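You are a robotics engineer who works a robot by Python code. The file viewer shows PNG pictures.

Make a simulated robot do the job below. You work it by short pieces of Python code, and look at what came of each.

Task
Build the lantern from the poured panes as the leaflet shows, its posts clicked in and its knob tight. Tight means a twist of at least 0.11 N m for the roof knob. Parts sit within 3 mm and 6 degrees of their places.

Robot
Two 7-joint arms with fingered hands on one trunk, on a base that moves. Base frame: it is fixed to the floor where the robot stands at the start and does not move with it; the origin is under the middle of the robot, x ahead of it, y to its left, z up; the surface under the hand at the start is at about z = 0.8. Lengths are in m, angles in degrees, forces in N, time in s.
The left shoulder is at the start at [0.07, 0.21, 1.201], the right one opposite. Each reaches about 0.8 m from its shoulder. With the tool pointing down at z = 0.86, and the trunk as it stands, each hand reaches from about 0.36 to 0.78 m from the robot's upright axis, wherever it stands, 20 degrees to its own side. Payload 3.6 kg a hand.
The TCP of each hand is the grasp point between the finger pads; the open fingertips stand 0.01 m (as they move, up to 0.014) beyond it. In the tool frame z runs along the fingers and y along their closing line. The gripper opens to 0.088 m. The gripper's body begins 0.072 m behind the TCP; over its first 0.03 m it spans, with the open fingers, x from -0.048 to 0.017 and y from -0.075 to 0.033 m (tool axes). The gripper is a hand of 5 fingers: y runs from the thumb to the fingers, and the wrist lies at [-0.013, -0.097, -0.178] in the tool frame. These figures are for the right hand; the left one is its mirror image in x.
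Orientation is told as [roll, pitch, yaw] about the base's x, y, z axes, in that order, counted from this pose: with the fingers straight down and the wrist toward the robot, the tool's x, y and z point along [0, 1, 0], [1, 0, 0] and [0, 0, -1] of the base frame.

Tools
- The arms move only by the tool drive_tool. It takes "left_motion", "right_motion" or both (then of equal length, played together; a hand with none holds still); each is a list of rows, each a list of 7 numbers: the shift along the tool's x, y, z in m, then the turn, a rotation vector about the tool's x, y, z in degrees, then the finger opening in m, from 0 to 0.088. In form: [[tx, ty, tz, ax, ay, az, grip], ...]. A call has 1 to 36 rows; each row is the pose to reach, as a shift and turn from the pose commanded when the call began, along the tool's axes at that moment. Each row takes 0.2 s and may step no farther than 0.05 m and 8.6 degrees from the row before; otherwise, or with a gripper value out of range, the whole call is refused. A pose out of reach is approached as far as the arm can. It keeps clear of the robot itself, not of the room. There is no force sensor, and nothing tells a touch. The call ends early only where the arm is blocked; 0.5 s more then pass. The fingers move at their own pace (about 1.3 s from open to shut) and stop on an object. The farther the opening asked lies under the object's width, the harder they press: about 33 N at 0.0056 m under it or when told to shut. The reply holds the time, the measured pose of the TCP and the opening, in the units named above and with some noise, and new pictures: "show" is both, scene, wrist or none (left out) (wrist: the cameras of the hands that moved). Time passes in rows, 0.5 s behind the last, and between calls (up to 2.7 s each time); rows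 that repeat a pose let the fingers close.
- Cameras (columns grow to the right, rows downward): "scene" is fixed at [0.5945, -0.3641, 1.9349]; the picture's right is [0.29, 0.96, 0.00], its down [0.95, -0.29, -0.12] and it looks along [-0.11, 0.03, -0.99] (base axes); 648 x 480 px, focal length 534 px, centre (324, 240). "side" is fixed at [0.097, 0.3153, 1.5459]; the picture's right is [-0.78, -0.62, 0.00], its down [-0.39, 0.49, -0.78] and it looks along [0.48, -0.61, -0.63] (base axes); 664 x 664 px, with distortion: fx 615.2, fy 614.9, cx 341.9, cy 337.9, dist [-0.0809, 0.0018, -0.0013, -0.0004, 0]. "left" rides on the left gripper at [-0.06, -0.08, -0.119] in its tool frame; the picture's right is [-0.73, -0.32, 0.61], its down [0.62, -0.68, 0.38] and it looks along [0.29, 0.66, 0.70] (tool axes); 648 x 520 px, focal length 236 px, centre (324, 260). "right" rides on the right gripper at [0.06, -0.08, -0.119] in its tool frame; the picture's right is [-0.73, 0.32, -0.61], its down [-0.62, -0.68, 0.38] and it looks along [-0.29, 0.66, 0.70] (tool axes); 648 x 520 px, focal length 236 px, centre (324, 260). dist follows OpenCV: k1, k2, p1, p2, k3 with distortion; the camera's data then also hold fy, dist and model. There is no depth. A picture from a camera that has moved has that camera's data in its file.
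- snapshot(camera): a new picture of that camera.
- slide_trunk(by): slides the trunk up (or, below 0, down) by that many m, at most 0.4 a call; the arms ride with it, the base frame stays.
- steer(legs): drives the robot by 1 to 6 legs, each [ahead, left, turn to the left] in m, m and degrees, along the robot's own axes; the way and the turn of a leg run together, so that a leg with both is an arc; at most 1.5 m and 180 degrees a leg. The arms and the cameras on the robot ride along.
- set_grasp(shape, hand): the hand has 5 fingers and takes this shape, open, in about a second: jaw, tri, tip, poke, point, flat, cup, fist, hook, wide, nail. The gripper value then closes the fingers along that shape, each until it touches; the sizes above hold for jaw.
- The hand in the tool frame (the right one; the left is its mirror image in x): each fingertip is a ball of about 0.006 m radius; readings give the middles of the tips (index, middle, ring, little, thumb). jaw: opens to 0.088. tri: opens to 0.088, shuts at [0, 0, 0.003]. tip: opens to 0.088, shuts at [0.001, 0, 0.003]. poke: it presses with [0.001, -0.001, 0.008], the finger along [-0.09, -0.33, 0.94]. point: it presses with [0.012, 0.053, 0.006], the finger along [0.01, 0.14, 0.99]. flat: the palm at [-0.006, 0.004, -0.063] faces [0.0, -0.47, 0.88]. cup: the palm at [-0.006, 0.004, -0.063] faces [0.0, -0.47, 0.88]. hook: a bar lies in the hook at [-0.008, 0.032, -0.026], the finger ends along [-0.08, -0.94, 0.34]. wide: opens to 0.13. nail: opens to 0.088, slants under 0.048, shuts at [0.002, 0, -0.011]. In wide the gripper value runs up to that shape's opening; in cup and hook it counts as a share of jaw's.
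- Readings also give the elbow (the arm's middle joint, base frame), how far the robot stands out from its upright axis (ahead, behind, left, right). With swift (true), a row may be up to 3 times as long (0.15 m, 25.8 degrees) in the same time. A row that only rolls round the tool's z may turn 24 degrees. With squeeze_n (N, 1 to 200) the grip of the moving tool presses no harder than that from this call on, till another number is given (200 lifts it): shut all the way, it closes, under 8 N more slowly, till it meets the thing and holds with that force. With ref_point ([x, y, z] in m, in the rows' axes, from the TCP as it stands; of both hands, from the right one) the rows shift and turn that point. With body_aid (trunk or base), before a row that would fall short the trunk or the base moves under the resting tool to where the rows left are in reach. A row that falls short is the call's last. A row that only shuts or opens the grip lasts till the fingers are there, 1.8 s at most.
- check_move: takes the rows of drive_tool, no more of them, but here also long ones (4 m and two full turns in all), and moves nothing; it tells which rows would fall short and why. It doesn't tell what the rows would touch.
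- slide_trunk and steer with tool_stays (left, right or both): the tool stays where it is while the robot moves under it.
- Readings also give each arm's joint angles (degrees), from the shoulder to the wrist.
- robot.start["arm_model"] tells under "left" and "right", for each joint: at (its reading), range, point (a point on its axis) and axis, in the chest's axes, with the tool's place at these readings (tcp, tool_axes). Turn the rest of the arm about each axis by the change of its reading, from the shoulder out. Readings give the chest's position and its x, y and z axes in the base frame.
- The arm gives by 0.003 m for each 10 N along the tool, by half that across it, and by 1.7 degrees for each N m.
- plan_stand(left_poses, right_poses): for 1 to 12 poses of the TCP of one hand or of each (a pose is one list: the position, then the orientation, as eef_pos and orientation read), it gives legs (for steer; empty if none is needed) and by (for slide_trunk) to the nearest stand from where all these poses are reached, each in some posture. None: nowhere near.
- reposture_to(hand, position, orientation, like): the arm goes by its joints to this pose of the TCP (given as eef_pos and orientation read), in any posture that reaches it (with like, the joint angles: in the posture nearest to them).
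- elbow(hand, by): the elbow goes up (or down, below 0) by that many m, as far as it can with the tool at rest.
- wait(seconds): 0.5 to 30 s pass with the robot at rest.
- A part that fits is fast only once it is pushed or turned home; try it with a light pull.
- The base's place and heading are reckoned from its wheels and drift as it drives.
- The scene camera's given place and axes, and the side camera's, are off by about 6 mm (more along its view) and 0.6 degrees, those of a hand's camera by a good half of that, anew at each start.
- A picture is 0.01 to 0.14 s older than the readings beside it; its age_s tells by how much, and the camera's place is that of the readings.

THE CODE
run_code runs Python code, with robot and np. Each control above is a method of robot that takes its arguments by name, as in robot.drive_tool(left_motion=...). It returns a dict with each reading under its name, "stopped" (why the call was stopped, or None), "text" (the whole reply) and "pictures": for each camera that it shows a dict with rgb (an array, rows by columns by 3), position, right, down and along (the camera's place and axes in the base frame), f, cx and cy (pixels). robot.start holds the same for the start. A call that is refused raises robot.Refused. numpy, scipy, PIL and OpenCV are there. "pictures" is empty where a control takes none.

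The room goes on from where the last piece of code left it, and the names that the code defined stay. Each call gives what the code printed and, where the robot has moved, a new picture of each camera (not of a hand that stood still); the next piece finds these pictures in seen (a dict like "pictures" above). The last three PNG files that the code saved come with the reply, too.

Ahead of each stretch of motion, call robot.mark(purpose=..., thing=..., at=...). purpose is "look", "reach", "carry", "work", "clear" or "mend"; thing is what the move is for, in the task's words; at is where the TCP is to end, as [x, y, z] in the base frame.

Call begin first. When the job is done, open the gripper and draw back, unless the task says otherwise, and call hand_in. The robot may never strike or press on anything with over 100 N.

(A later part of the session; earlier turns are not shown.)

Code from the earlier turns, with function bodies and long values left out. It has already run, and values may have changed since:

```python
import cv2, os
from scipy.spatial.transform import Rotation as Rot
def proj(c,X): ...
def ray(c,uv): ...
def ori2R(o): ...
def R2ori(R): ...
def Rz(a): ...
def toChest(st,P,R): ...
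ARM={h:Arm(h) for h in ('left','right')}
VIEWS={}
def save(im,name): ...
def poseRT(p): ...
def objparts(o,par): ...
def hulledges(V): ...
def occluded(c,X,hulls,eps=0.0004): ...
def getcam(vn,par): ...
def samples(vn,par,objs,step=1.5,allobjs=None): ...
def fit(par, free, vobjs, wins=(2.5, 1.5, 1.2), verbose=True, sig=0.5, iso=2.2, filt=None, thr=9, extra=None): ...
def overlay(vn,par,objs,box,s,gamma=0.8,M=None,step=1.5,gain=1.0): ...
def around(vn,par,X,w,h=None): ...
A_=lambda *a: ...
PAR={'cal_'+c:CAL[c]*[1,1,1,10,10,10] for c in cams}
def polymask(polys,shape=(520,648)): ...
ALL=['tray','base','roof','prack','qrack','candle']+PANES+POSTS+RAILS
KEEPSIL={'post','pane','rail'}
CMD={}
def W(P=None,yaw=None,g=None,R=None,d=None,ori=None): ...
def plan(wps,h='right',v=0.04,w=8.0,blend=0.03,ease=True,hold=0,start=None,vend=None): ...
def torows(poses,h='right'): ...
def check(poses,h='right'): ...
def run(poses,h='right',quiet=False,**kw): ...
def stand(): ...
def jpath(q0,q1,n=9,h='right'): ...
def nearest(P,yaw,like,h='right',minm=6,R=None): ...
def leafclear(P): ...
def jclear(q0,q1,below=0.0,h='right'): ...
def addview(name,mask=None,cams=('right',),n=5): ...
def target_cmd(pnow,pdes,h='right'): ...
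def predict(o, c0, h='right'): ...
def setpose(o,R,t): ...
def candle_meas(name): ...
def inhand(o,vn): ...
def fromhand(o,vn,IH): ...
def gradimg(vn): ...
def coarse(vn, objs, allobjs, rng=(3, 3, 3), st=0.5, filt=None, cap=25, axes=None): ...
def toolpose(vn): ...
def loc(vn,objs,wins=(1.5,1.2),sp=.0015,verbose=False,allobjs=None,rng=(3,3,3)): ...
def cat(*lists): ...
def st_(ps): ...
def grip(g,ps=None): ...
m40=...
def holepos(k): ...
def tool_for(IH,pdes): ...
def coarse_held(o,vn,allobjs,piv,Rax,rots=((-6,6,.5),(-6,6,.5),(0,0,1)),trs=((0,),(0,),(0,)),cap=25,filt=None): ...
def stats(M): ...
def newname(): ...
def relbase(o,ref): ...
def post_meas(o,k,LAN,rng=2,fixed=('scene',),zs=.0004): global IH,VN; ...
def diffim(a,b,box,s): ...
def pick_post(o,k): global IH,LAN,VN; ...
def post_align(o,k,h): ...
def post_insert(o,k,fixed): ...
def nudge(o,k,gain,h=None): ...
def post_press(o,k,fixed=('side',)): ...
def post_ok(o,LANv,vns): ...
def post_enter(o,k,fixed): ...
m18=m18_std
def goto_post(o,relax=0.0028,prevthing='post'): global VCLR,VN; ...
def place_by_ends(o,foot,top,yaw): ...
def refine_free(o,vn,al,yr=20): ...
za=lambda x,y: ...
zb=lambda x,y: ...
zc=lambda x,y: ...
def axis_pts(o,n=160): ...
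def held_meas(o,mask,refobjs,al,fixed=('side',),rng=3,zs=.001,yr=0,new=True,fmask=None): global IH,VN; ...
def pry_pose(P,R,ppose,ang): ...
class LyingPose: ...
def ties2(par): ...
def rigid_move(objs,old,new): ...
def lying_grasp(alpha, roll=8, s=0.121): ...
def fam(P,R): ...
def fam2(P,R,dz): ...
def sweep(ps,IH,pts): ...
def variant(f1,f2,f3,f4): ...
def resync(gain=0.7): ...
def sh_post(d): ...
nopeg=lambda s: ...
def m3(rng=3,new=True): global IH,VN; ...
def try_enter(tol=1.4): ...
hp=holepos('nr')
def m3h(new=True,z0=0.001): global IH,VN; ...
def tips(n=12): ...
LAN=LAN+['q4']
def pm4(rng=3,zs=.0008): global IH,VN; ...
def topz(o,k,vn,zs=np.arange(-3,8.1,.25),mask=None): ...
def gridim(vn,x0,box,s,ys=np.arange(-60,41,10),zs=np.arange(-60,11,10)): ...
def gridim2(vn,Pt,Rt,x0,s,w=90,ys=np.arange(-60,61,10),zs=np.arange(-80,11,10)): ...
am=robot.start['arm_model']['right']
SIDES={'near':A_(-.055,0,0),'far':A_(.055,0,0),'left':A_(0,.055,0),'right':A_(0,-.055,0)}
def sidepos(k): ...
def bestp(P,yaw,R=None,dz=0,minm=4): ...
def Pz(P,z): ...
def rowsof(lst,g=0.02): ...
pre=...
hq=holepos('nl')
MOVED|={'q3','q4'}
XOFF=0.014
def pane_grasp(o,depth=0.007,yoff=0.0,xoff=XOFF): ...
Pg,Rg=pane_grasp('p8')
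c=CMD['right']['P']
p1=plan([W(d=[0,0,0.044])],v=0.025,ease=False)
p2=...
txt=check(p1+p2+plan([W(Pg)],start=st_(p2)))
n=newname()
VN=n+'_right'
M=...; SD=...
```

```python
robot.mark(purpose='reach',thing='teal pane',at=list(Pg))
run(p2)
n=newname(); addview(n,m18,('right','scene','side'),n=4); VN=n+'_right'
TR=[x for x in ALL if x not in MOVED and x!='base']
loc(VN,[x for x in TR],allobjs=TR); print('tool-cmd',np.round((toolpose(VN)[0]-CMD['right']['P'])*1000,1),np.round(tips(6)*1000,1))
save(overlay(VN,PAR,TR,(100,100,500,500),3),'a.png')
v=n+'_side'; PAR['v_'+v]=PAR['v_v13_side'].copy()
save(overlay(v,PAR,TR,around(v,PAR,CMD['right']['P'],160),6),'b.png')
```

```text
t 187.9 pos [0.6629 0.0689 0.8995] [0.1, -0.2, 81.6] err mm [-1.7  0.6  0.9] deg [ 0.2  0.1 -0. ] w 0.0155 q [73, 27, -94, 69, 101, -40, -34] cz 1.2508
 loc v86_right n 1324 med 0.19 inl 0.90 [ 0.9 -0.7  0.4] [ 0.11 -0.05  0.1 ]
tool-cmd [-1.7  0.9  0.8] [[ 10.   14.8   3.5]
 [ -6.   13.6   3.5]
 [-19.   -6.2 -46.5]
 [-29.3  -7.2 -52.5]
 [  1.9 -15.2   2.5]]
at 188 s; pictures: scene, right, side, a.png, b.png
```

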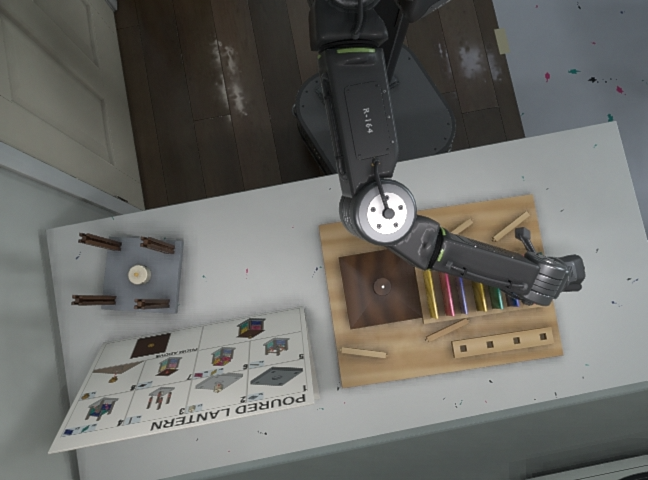

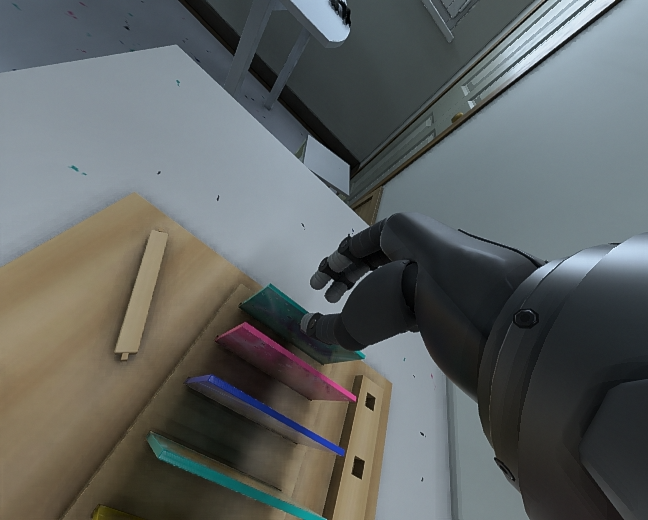

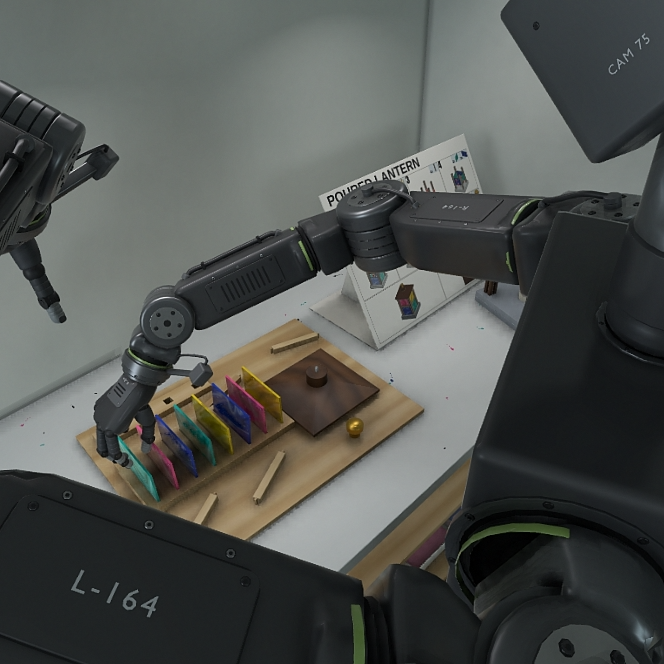

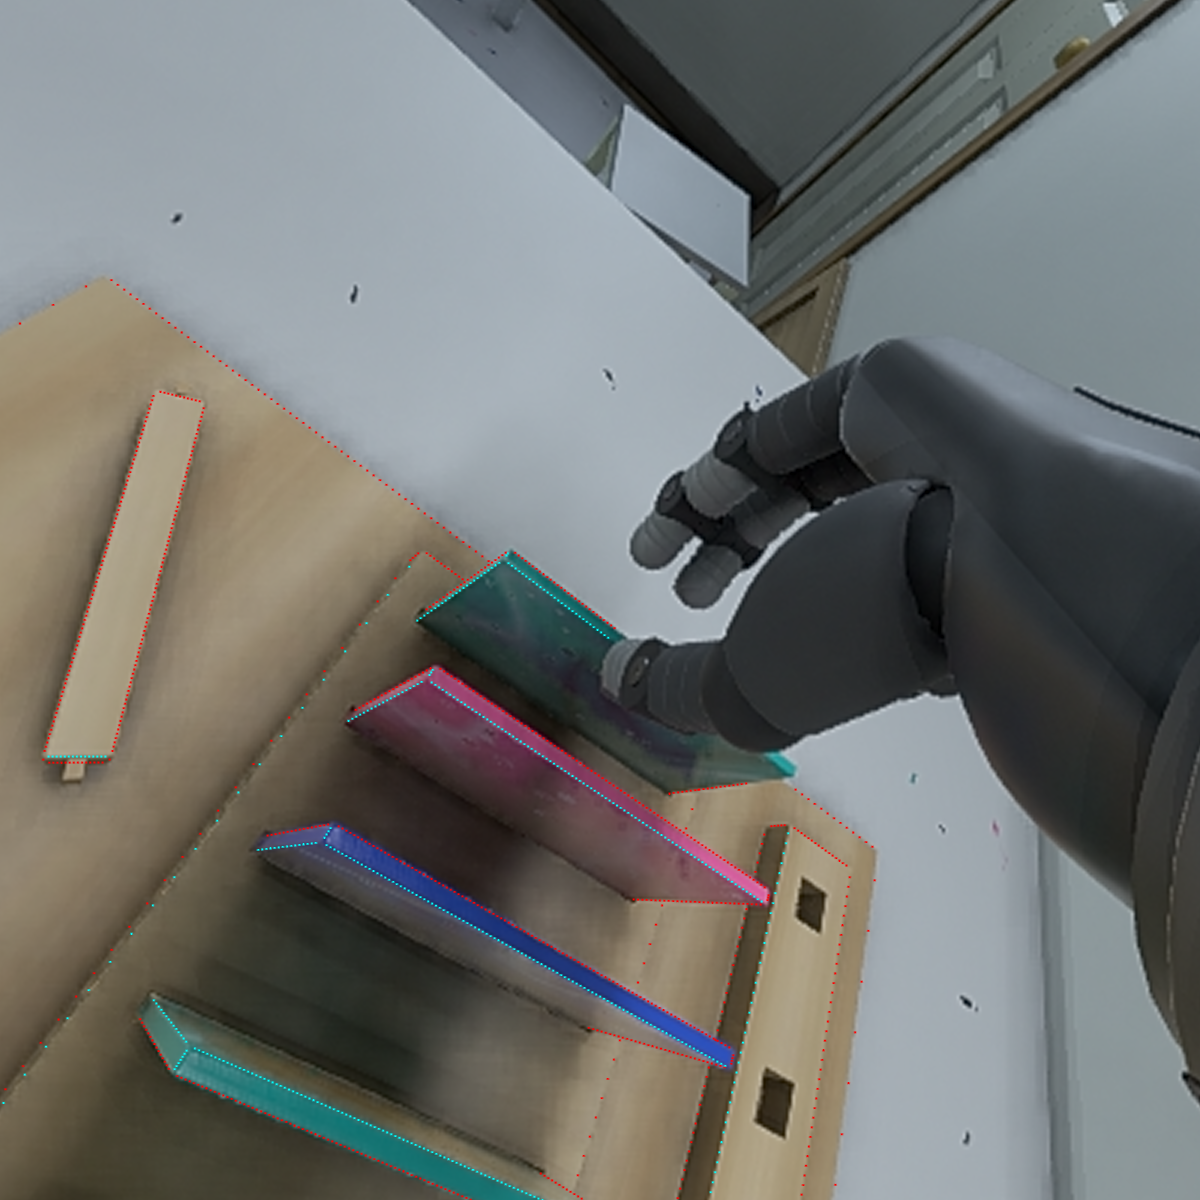

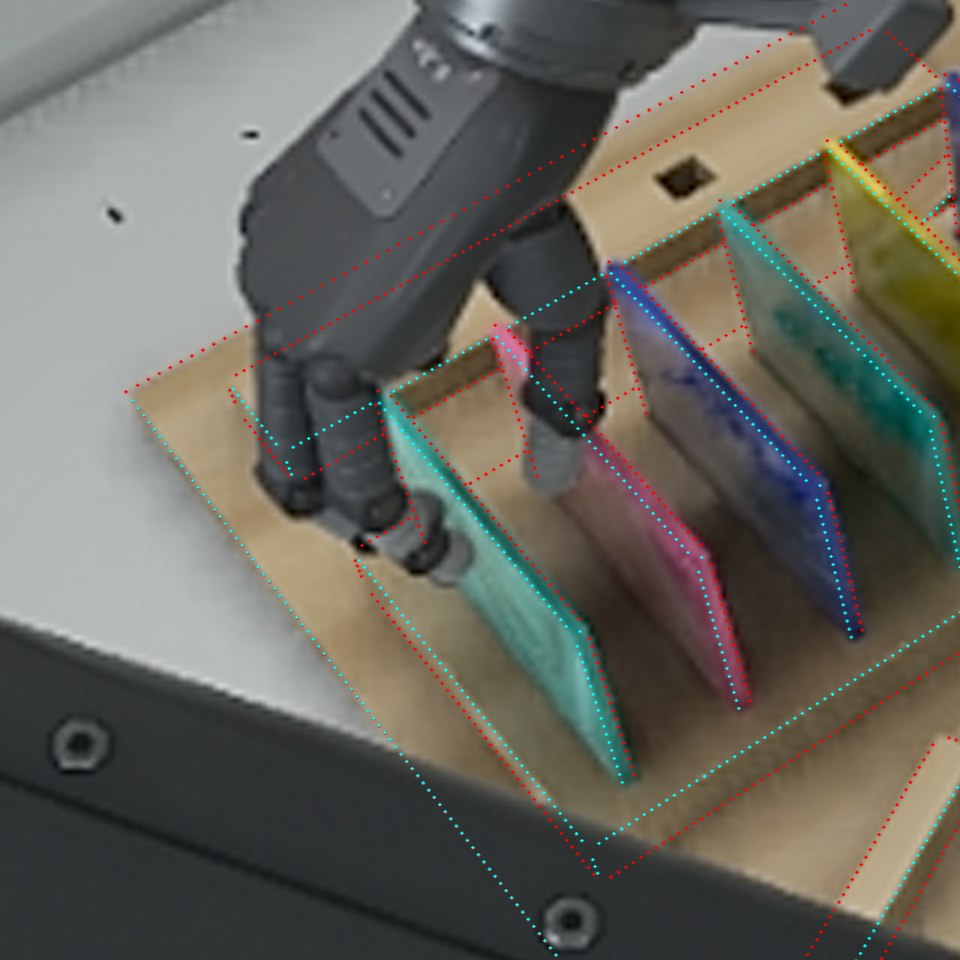

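```python
bs=around(v,PAR,CMD['right']['P'],160); Pt,Rt=toolpose(VN)
def tri2(cs,uvs):
    Am=np.zeros((3,3)); bm=np.zeros(3); L=[]
    for c,uv in zip(cs,uvs):
        d=np.asarray(ray(c,np.array(uv,float))).ravel(); d/=np.linalg.norm(d); Pm=np.eye(3)-np.outer(d,d); Am+=Pm; bm+=Pm@c['position']; L.append((Pm,c['position']))
    X=np.linalg.solve(Am,bm); return X,max(np.linalg.norm(Pm@(X-p)) for Pm,p in L)
for nm,a,b_ in [('tip',(652,548),(452,566)),('DIP',(678,503),(430,548)),('PIP',(738,445),(375,512)),('mid tip',(697,587),(425,515)),('mid DIP',(738,545),(362,540)),('thumb tip',(622,668),(550,468)),('thumb IP',(640,678),(565,405))]:
    X,e=tri2([getcam(VN,PAR),getcam(v,PAR)],[A_(*a)/3+100,A_(*b_)/6+bs[:2]]); print(nm,np.round(Rt.T@(X-Pt)*1000,1),round(e*1000,1))
```

```text
tip [ 8.1 15.4  7.4] 0.9
DIP [12.8 19.7 -6.4] 0.8
PIP [ 13.2  28.  -24.9] 0.2
mid tip [-6.5 13.2  4.7] 0.3
mid DIP [-9.4 28.3  1.8] 2.3
thumb tip [  2.2 -15.4   4.5] 0.9
thumb IP [  4.6 -23.  -12.2] 2.2
at 188 s; pictures: none, as the robot has not moved
```

```python
def pane_fit(o,vns,al,sd=(.002,.002,.0005,2,1,3),wins=(1.5,1.2),thr=6):
    M,SD=fit(PAR,{o:(range(6),None,list(sd))},{x:([o],al) for x in vns},wins=wins,verbose=False,thr=thr); return M,SD
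def fixedviews(n,cams):
    out=[]
    for c in cams:
        x=n+'_'+c; PAR['v_'+x]=PAR['v_v13_'+c].copy(); VIEWS[x].setdefault('mask',None); out.append(x)
    return out
old=PAR['p8'].copy(); M,SD=pane_fit('p8',[VN],TR); print(old,PAR['p8'],stats(M))
resync(0.6)
Pg,Rg=pane_grasp('p8',0.009,0.0005)
p1=plan([W(Pg,R=Rg)],v=0.015); p1+=grip(0.0,p1)
print(check(p1).split('\n')[0])
run(p1,squeeze_n=12)
n=newname(); addview(n,m18,('right','side'),n=4); VN=n+'_right'
loc(VN,[x for x in TR if x!='p8'],allobjs=TR); print('tool-cmd',np.round((toolpose(VN)[0]-CMD['right']['P'])*1000,1),np.round(tips(4)*1000,1))
vs=fixedviews(n,['side'])
Rp,tp=poseRT(PAR['p8']); print(coarse_held('p8',VN,TR,tp-Rp[:,2]*0.066,Rp,rots=((0,0,1),(-5,5,.3),(-2,2,.5))))
M,SD=pane_fit('p8',[VN]+vs,TR); print(PAR['p8'],stats(M)); IH=inhand('p8',VN); print(IH)
save(np.hstack([overlay(VN,PAR,TR,(230,200,450,400),4),overlay(vs[0],PAR,TR,around(vs[0],PAR,CMD['right']['P'],100),8)]),'a.png')
```

```text
[ 0.6785  0.0663  0.8776 81.6195  0.     -0.1904] [ 0.6796  0.0664  0.8775 81.9312 -0.1279 -0.4815] {'v86_right': (99, 0.08, 0.98)}
every row is in reach
t 191.2 pos [0.6649 0.0672 0.8685] [0.1, 0.2, 82.1] err mm [-0.9 -1.7  0. ] deg [-0.2  0.1  0.2] w 0.0001 q [69, 25, -93, 64, 101, -40, -39] cz 1.2507
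 loc v87_right n 1251 med 0.22 inl 0.78 [ 1.  -0.2  0.1] [ 0.2  -0.05  0.  ]
tool-cmd [-1.3 -0.9  0.4] [[  9.6   2.2   3.8]
 [ -7.4   3.4   2.8]
 [-20.5  -5.6 -54.2]
 [-30.   -6.5 -58.2]
 [  1.8  -8.8   2.8]]
(array([ 0. , -0.5, -2. ,  0. ,  0. ,  0. ]), np.float64(14.177085165289187))
[ 0.6795  0.0657  0.8773 80.8701  0.1575 -0.8233] {'v87_right': (74, 0.1, 0.86), 'v87_side': (70, 0.36, 0.61)}
(array([[-0.0226,  0.9997,  0.001 ],
       [ 0.9996,  0.0226, -0.0165],
       [-0.0165,  0.0006, -0.9999]]), array([-0.0151, -0.0003, -0.0085]))
at 191 s; pictures: scene, right, side, a.png
```

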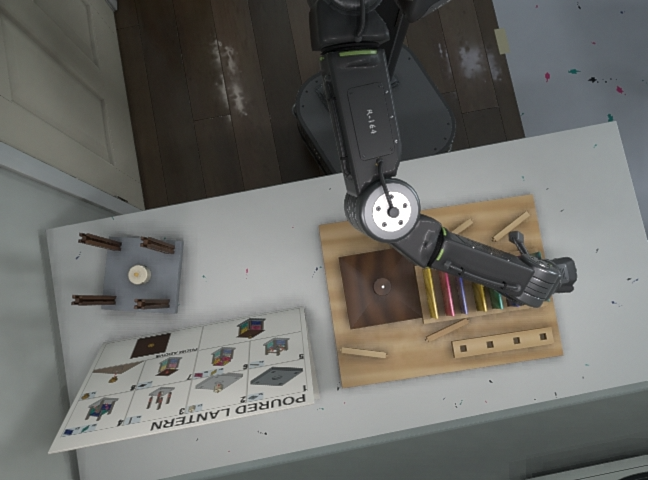

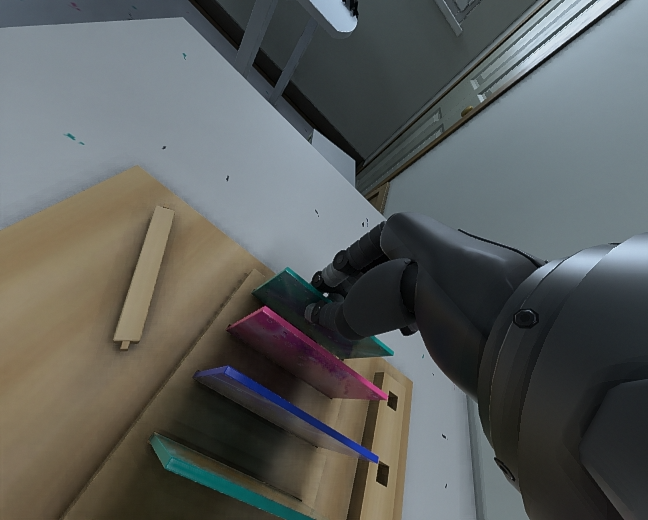

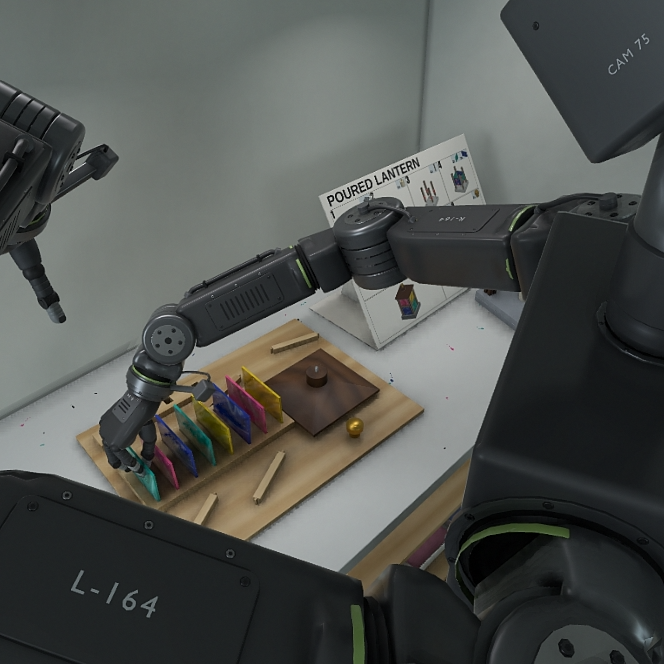

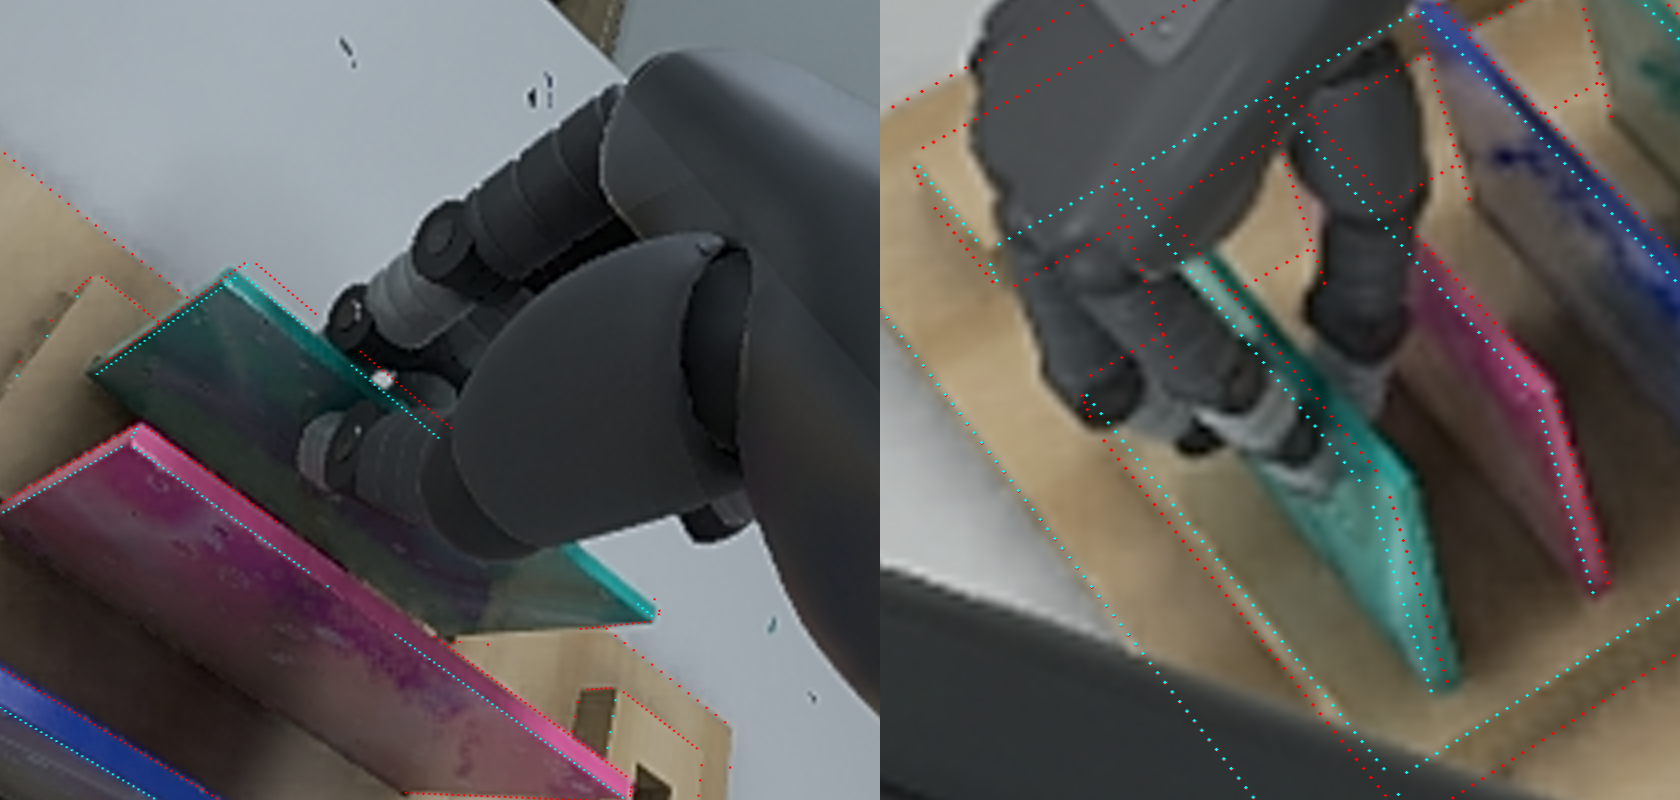

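```python
pz=np.array([(322,300),(405,212),(600,72),(660,42),(880,85),(880,725),(750,550),(690,550),(665,528),(560,556),(480,572),(418,537),(315,497),(288,450),(303,400),(372,385),(335,365)])/4+[230,200]
m0=polymask([pz]); m0=cv2.dilate(m0.astype(np.uint8),np.ones((3,3),np.uint8))>0; m0[:,425:]|=m18[:,425:]
VIEWS[VN]['mask']=m0
COL=dict(p1='yellow',p2='pink',p3='blue',p4='yellow',p5='teal',p6='blue',p7='pink',p8='teal')
def colness(vn,col):
    v=VIEWS[vn]; k='col_'+col
    if k not in v:
        f=v['f32']; R,G,B_=f[...,0],f[...,1],f[...,2]
        c={'teal':np.minimum(G,B_+25)-R,'blue':B_-np.maximum(R,G),'pink':np.minimum(R,B_+60)-G-np.maximum(G-B_,0)*2,'yellow':np.minimum(R,G+25)-B_-np.maximum(R-G-25,0)}[col]
        v[k]=(np.clip(c,0,None)/(f.max(2)+40)).astype(np.float32)
    return v[k]
def pane_pts(o,vn,al):
    d=PAR['d_pane']; hw,ht,H=d; c=getcam(vn,PAR); Rp,tp=poseRT(PAR[o]); Cl=Rp.T@(c['position']-tp); pin=[]; w=[]
    ys=np.linspace(-hw+.002,hw-.002,40); zs=np.linspace(-H+.002,-.002,28)
    for f in (-.45,.45):
        if Cl[2]>0: pin+=[(ht*f,y,0) for y in ys]
        for s in (-1,1):
            if s*Cl[1]>hw: pin+=[(ht*f,s*hw,z) for z in zs]
    pin=np.array(pin)@Rp.T+tp
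    S,_=samples(vn,PAR,[o],step=2.0,allobjs=al); S=[s for s in S if s['o']==o and s['sil']]
    V=objparts(o,PAR)[0][1]; Xs=np.array([V[s['a']]*(1-s['t'])+V[s['b']]*s['t'] for s in S]); tg=np.array([s['tg'] for s in S]); nn=np.c_[-tg[:,1],tg[:,0]]
    ctr=proj(c,V.mean(0))[0]; nn*=np.sign(((np.array([s['uv'] for s in S])-ctr)*nn).sum(1))[:,None]
    hulls=[hulledges(Vv)[1] for x in al if x!=o for kd,Vv in objparts(x,PAR) if kd in('solid','round')]
    uv=proj(c,pin); ok=~occluded(c['position'],pin,hulls); m=VIEWS[vn].get('mask'); Hh,Ww=VIEWS[vn]['f32'].shape[:2]
    ok&=(uv[:,0]>2)&(uv[:,0]<Ww-2)&(uv[:,1]>2)&(uv[:,1]<Hh-2)
    if m is not None: ok[ok]&=~m[uv[ok,1].astype(int),uv[ok,0].astype(int)]
    return pin[ok],Xs,nn,c
def pane_coarse(o,vns,al,piv,rots,trs):
    Rp,tp=poseRT(PAR[o])
    g=[np.arange(-a,a+1e-6,s) if a>0 else np.zeros(1) for a,s in rots]+[np.arange(-a,a+1e-6,s)*1e-3 if a>0 else np.zeros(1) for a,s in trs]
    Gd=np.array(np.meshgrid(*g,indexing='ij')).reshape(6,-1).T; sc=np.zeros(len(Gd))
    for vn in vns:
        pin,Xs,nn,c=pane_pts(o,vn,al); X=np.r_[pin,Xs]; C_=colness(vn,COL[o]); gx,gy=gradimg(vn); nf=nn.astype(np.float32)
        for k in range(0,len(Gd),4000):
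            Gk=Gd[k:k+4000]; Rm=Rot.from_rotvec(np.radians(Gk[:,:3])@Rp.T).as_matrix()
            Y=np.einsum('kij,nj->kni',Rm,X-piv)+piv+(Gk[:,3:]@Rp.T)[:,None]
            uv=proj(c,Y.reshape(-1,3)).reshape(len(Gk),len(X),2).astype(np.float32)-0.5
            rm=lambda im,u:cv2.remap(im,np.ascontiguousarray(u[...,0]),np.ascontiguousarray(u[...,1]),cv2.INTER_LINEAR)
            us=uv[:,len(pin):]
            s=(rm(C_,us-nf*1.2)-rm(C_,us+nf*1.2)).sum(1)
            if len(pin): s=s+0.3*rm(C_,uv[:,:len(pin)]).sum(1)
            m=np.linalg.norm(rm(gx,us)*nf[None,:,0,None]+rm(gy,us)*nf[None,:,1,None],axis=2)
            sc[k:k+4000]+=s+0.15*np.tanh(m/25).sum(1)
    i=sc.argmax(); Rm=Rot.from_rotvec(Rp@np.radians(Gd[i,:3])).as_matrix()
    setpose(o,Rm@Rp,Rm@(tp-piv)+piv+Rp@Gd[i,3:]); return np.round(Gd[i]*[1,1,1,1e3,1e3,1e3],1),round(sc[i],1)
print(KEEPSIL)
Rp,tp=poseRT(PAR['p8'])
print(pane_coarse('p8',[VN],TR,tp,((0,1),(4,.5),(2,.5)),((4,.5),(1,.5),(0,1))))
M,SD=pane_fit('p8',[VN],TR,wins=(1.2,1.2)); print(PAR['p8'],stats(M)); IH=inhand('p8',VN); print(IH)
save(np.hstack([overlay(VN,PAR,TR,(230,200,450,400),4),overlay(vs[0],PAR,TR,around(vs[0],PAR,CMD['right']['P'],100),8)]),'a.png')
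```

```text
{'pane', 'post', 'rail'}
(array([ 0. , -3.5,  1.5, -2.5,  1. ,  0. ]), np.float64(34.5))
[ 0.6785  0.0639  0.8769 82.0791 -0.1527 -2.9743] {'v87_right': (132, 0.11, 1.0)}
(array([[-0.0012,  1.    ,  0.0062],
       [ 0.9985,  0.0016, -0.0539],
       [-0.054 ,  0.0061, -0.9985]]), array([-0.0143, -0.0023, -0.008 ]))
at 191 s; pictures: a.png
```

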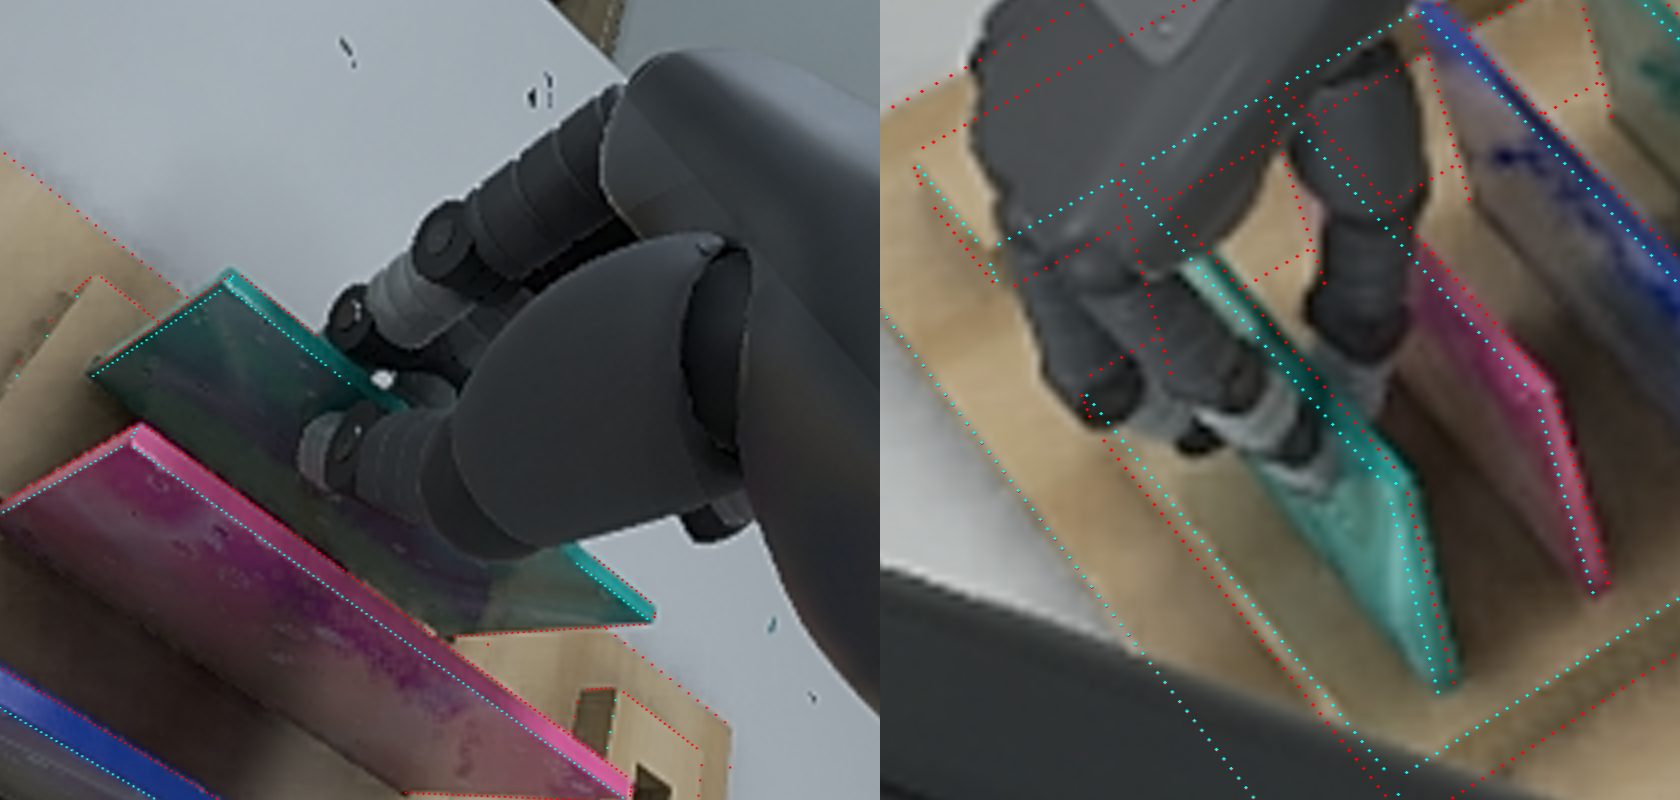

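```python
Rl=ori2R([0,0,PAR['base'][3]-90]); Pl=sidepos('right')+Rl[:,0]*XOFF+[0,0,0.061]
robot.mark(purpose='carry',thing='teal pane',at=list(Pl))
p1=plan([W(d=[0,0,0.02])],v=0.01,ease=False); p1+=plan([W(d=[-0.004,-0.005,0.068])],v=0.025,ease=False,start=st_(p1))
run(p1); MOVED.add('p8'); TR=[x for x in ALL if x not in MOVED and x!='base']
n=newname(); addview(n,m0,('right','side'),n=4); VN=n+'_right'; vs=fixedviews(n,['side'])
fromhand('p8',VN,IH); loc(VN,TR,allobjs=TR+['p8']); fromhand('p8',VN,IH); Pt,Rt=toolpose(VN)
PAR['d_pane'][2]=0.069
print(pane_coarse('p8',[VN],TR+['p8'],Pt,((2,1),(9,.6),(3,1)),((1,1),(0,1),(0,1))))
print(pane_coarse('p8',[VN],TR+['p8'],Pt,((1,.5),(1,.3),(1,.5)),((.6,.6),(.6,.6),(.6,.6))))
M,SD=fit(PAR,{'p8':(range(6),None,[.002,.002,.001,2,2,3]),'d_pane':([2],None,[.004])},{VN:(['p8'],TR+['p8'])},wins=(2,1.5,1.2),verbose=False,thr=6)
print(PAR['p8'],PAR['d_pane'],stats(M),SD); IH=inhand('p8',VN); print(IH)
save(np.hstack([overlay(VN,PAR,TR+['p8'],(230,200,450,400),4),overlay(vs[0],PAR,TR+['p8'],around(vs[0],PAR,CMD['right']['P']+[0,0,-.03],100),8)]),'a.png')
```

```text
t 192.7 pos [0.662  0.0628 0.9562] [0.0, 0.2, 82.1] err mm [ 0.2 -1.1 -0.3] deg [-0.2  0.   0.2] w 0.0001 q [79, 31, -94, 76, 100, -45, -29] cz 1.2509
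 loc v88_right n 1341 med 0.13 inl 0.93 [ 0.7 -0.3 -0.1] [0.06 0.02 0.05]
(array([1. , 4.2, 2. , 0. , 0. , 0. ]), np.float64(66.4))
(array([ 0.5,  0.5,  0. ,  0.6, -0.6,  0. ]), np.float64(69.0))
[ 0.677   0.0599  0.9632 83.7503  1.1731  1.7002] [0.0492 0.0016 0.07  ] {'v88_right': (199, 0.06, 0.95)} {'p8': array([0.0001, 0.0002, 0.0003, 0.1804, 0.2535, 0.2981]), 'd_pane': array([0.0008])}
(array([[ 0.0287,  0.9994, -0.018 ],
       [ 0.9992, -0.0282,  0.0276],
       [ 0.0271, -0.0188, -0.9995]]), array([-0.0146, -0.0005, -0.0078]))
at 193 s; pictures: scene, right, side, a.png
```

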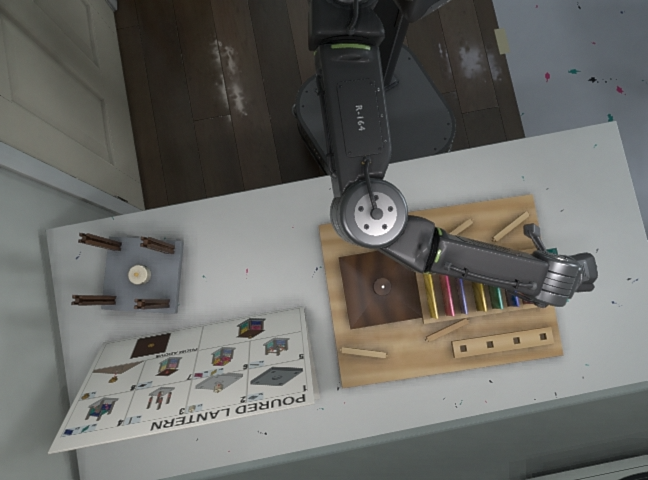

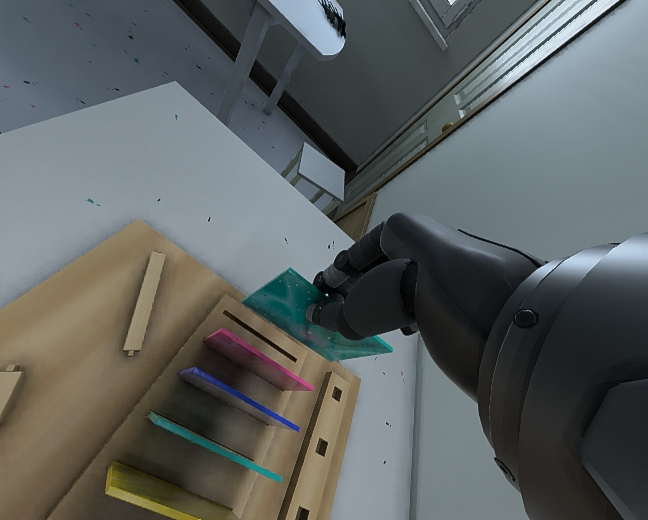

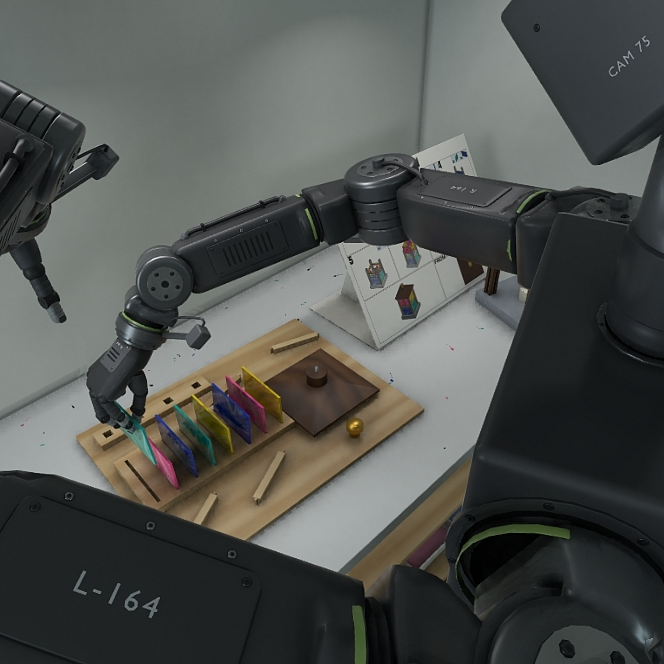

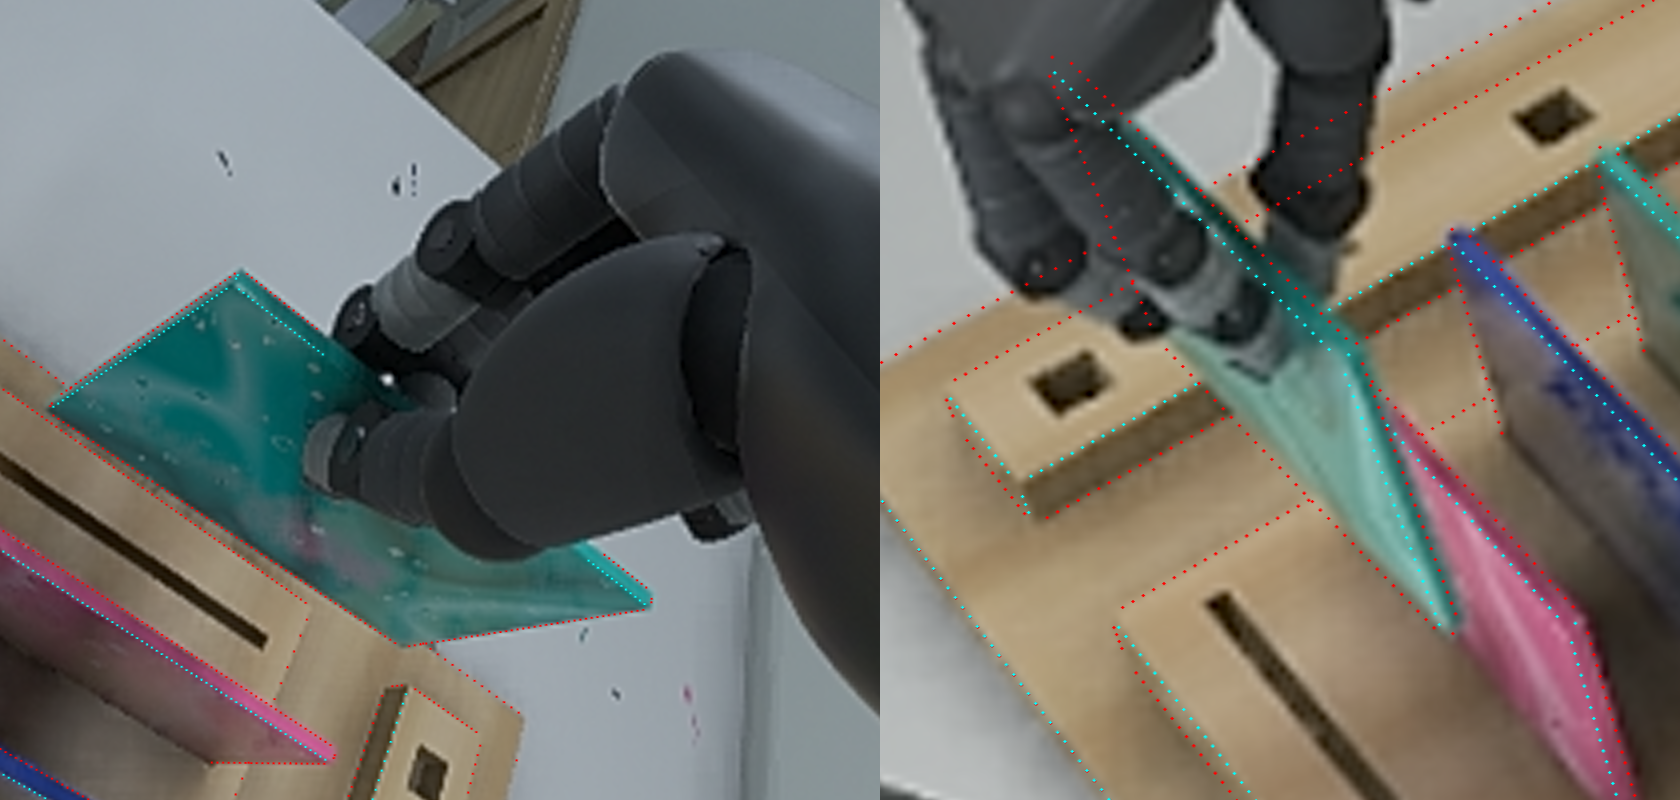

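```python
PAR['d_pane'][2]=0.070; PH=0.070; POSTH=0.156
SYAW={'near':0,'far':0,'left':-90,'right':-90}
def pane_target(k,hb):
    # pose of a pane whose lower edge is hb over the base's top
    return A_(*(sidepos(k)+[0,0,hb+PH]),PAR['base'][3]+SYAW[k],0,0)
def carry_path(k,Pd,Rd,start=None):
    c=(start or CMD['right'])['P']
    if k in('left','right'):
        wp=[W([0.625,min(c[1]-0.08,-0.13),1.0],38),W([0.55,-0.36,1.055],-22),W([0.485,-0.55,1.075],-80)]
    else:
        wp=[W([0.62,min(c[1]-0.08,-0.14),0.995],52),W([0.55,-0.38,1.05],15),W([0.485,-0.55,1.07],-12)]
    return plan(wp+[W(Pd+[0.008,0.022,0.016],R=Rd),W(Pd,R=Rd)],blend=0.025,start=start)
Pd,Rd=tool_for(IH,pane_target('right',POSTH+0.009)); print(Pd,R2ori(Rd))
p2=carry_path('right',Pd,Rd)
txt=check(p2+plan([W(d=[0,0,-0.165])],start=st_(p2),v=0.1,ease=False)); print(len(p2),txt.split('\n')[0]); assert txt.startswith('every')
print(min(x[1] for x in sweep(p2,IH,[(0,.05,-.07),(0,-.05,-.07),(0,.05,0),(0,-.05,0)])))
run(p2)
n=newname(); addview(n,m0,('right','scene','side'),n=4); VN=n+'_right'
LAN=['base','candle','q1','q2','q3','q4']
fromhand('p8',VN,IH); loc(VN,['base','q1','q2','q3','q4'],allobjs=LAN+['p8']); fromhand('p8',VN,IH)
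save(overlay(VN,PAR,LAN+['p8'],(130,200,480,520),4),'a.png')
```

```text
[ 0.4331 -0.7639  1.0512] [  -1.0344   -1.5838 -111.6773]
28 right hand would fall short: row 25 (row 25: joint 5, 6 at its end (1 is at the shoulder); short by 0.024 m and 210.0 degrees; another posture of the arm reaches the last pose; with body_aid the robot looks for a place from which the rows are in reach)
Traceback (most recent call last):
  File "code138", line 15, in <module>
    txt=check(p2+plan([W(d=[0,0,-0.165])],start=st_(p2),v=0.1,ease=False)); print(len(p2),txt.split('\n')[0]); assert txt.startswith('every')
                                                                                                                      ~~~~~~~~~~~~~~^^^^^^^^^
AssertionError
at 193 s; pictures: scene, side
```

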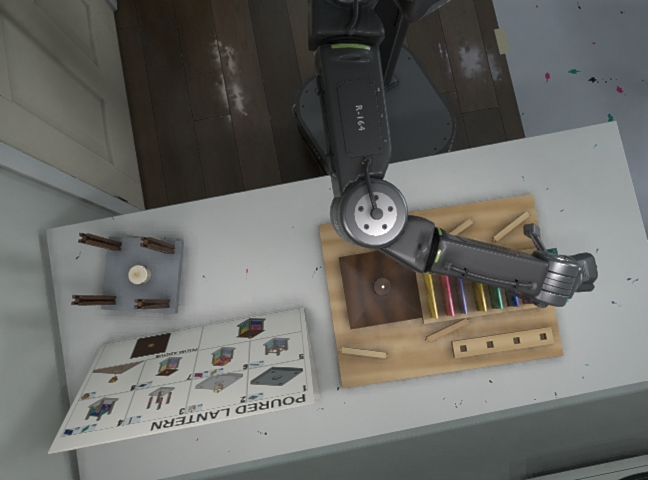

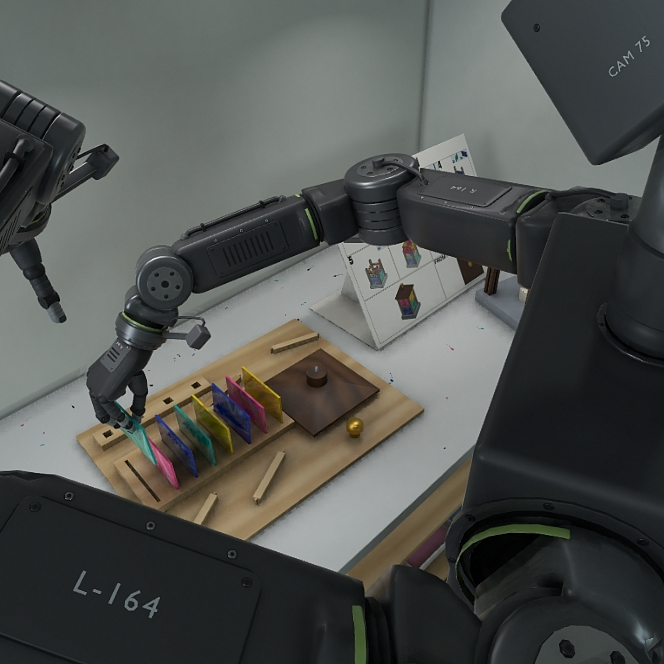

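```python
def torows(poses,h='right'):
    c=CMD[h]; out=[]; prev=np.zeros(3)
    for P,R,g in poses:
        r=np.degrees(Rot.from_matrix(c['R'].T@R).as_rotvec()); a=np.linalg.norm(r)
        if a>90:
            r2=r*(1-360/a)
            if np.linalg.norm(r2-prev)<np.linalg.norm(r-prev): r=r2
        prev=r; out.append(list(map(float,np.r_[c['R'].T@(P-c['P']),r,np.clip(g,0,0.13)])))
    return out
print(np.round(np.array(torows(p2))[-8:],3))
txt=check(p2+plan([W(d=[0,0,-0.165])],start=st_(p2),v=0.1,ease=False)); print(len(p2),txt)
print(min(x[1] for x in sweep(p2,IH,[(0,.05,-.07),(0,-.05,-.07),(0,.05,0),(0,-.05,0)])))
```

```text
[[  0.088  -0.628  -0.118   0.      0.    160.444   0.   ]
 [  0.092  -0.664  -0.117   0.29   -0.346 167.028   0.   ]
 [  0.095  -0.703  -0.116   0.669  -0.799 173.319   0.   ]
 [  0.098  -0.742  -0.114   1.072  -1.28  179.608   0.   ]
 [  0.101  -0.781  -0.113   1.501  -1.792 185.894   0.   ]
 [  0.105  -0.82   -0.11    1.959  -2.339 192.178   0.   ]
 [  0.108  -0.842  -0.101   2.067  -2.467 193.594   0.   ]
 [  0.11   -0.852  -0.095   2.067  -2.467 193.594   0.   ]]
28 every row is in reach
right fingertips at the last pose, as now bent (base frame): [[0.439, -0.77, 0.884], [0.425, -0.766, 0.885], [0.417, -0.751, 0.942], [0.408, -0.747, 0.947], [0.436, -0.758, 0.885]]
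0.126468980097905
at 193 s; pictures: scene, side
```

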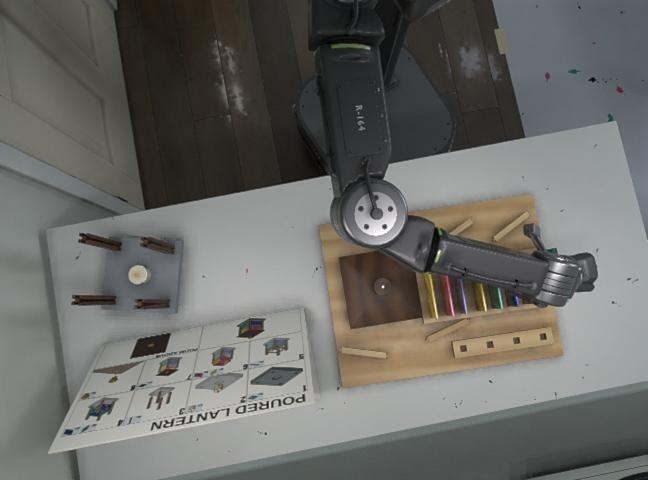

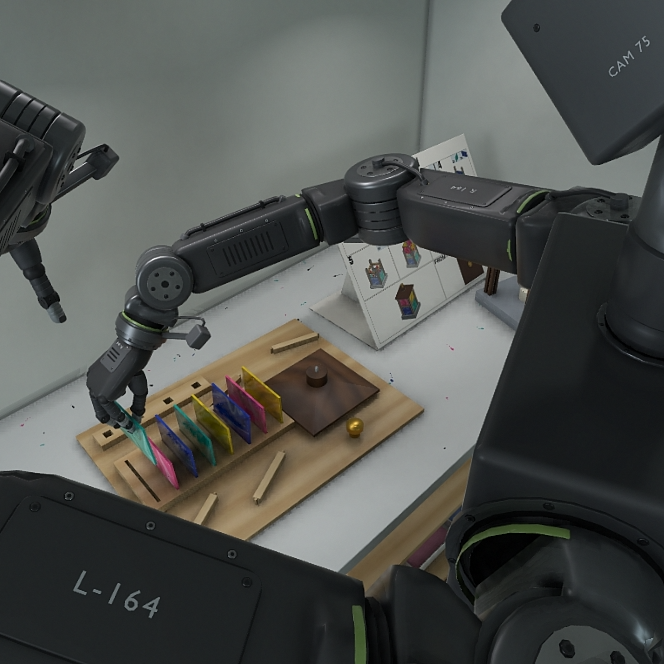

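```python
run(p2)
n=newname(); addview(n,m0,('right','scene','side'),n=4); VN=n+'_right'
LAN=['base','candle','q1','q2','q3','q4']
fromhand('p8',VN,IH); loc(VN,['base','q1','q2','q3','q4'],allobjs=LAN+['p8']); fromhand('p8',VN,IH)
save(overlay(VN,PAR,LAN+['p8'],(130,200,480,520),4),'a.png')
```

```text
t 199.5 pos [ 0.4352 -0.7637  1.0513] [-1.0, -1.8, -111.5] err mm [2.1 0.2 0.1] deg [-0.2  0.   0.2] w 0.0001 q [31, 112, -69, 71, 80, -67, 100] cz 1.2512
 loc v89_right n 1352 med 0.21 inl 0.85 [0.5 1.6 0.2] [ 0.02  0.14 -0.19]
at 200 s; pictures: scene, right, side, a.png
```

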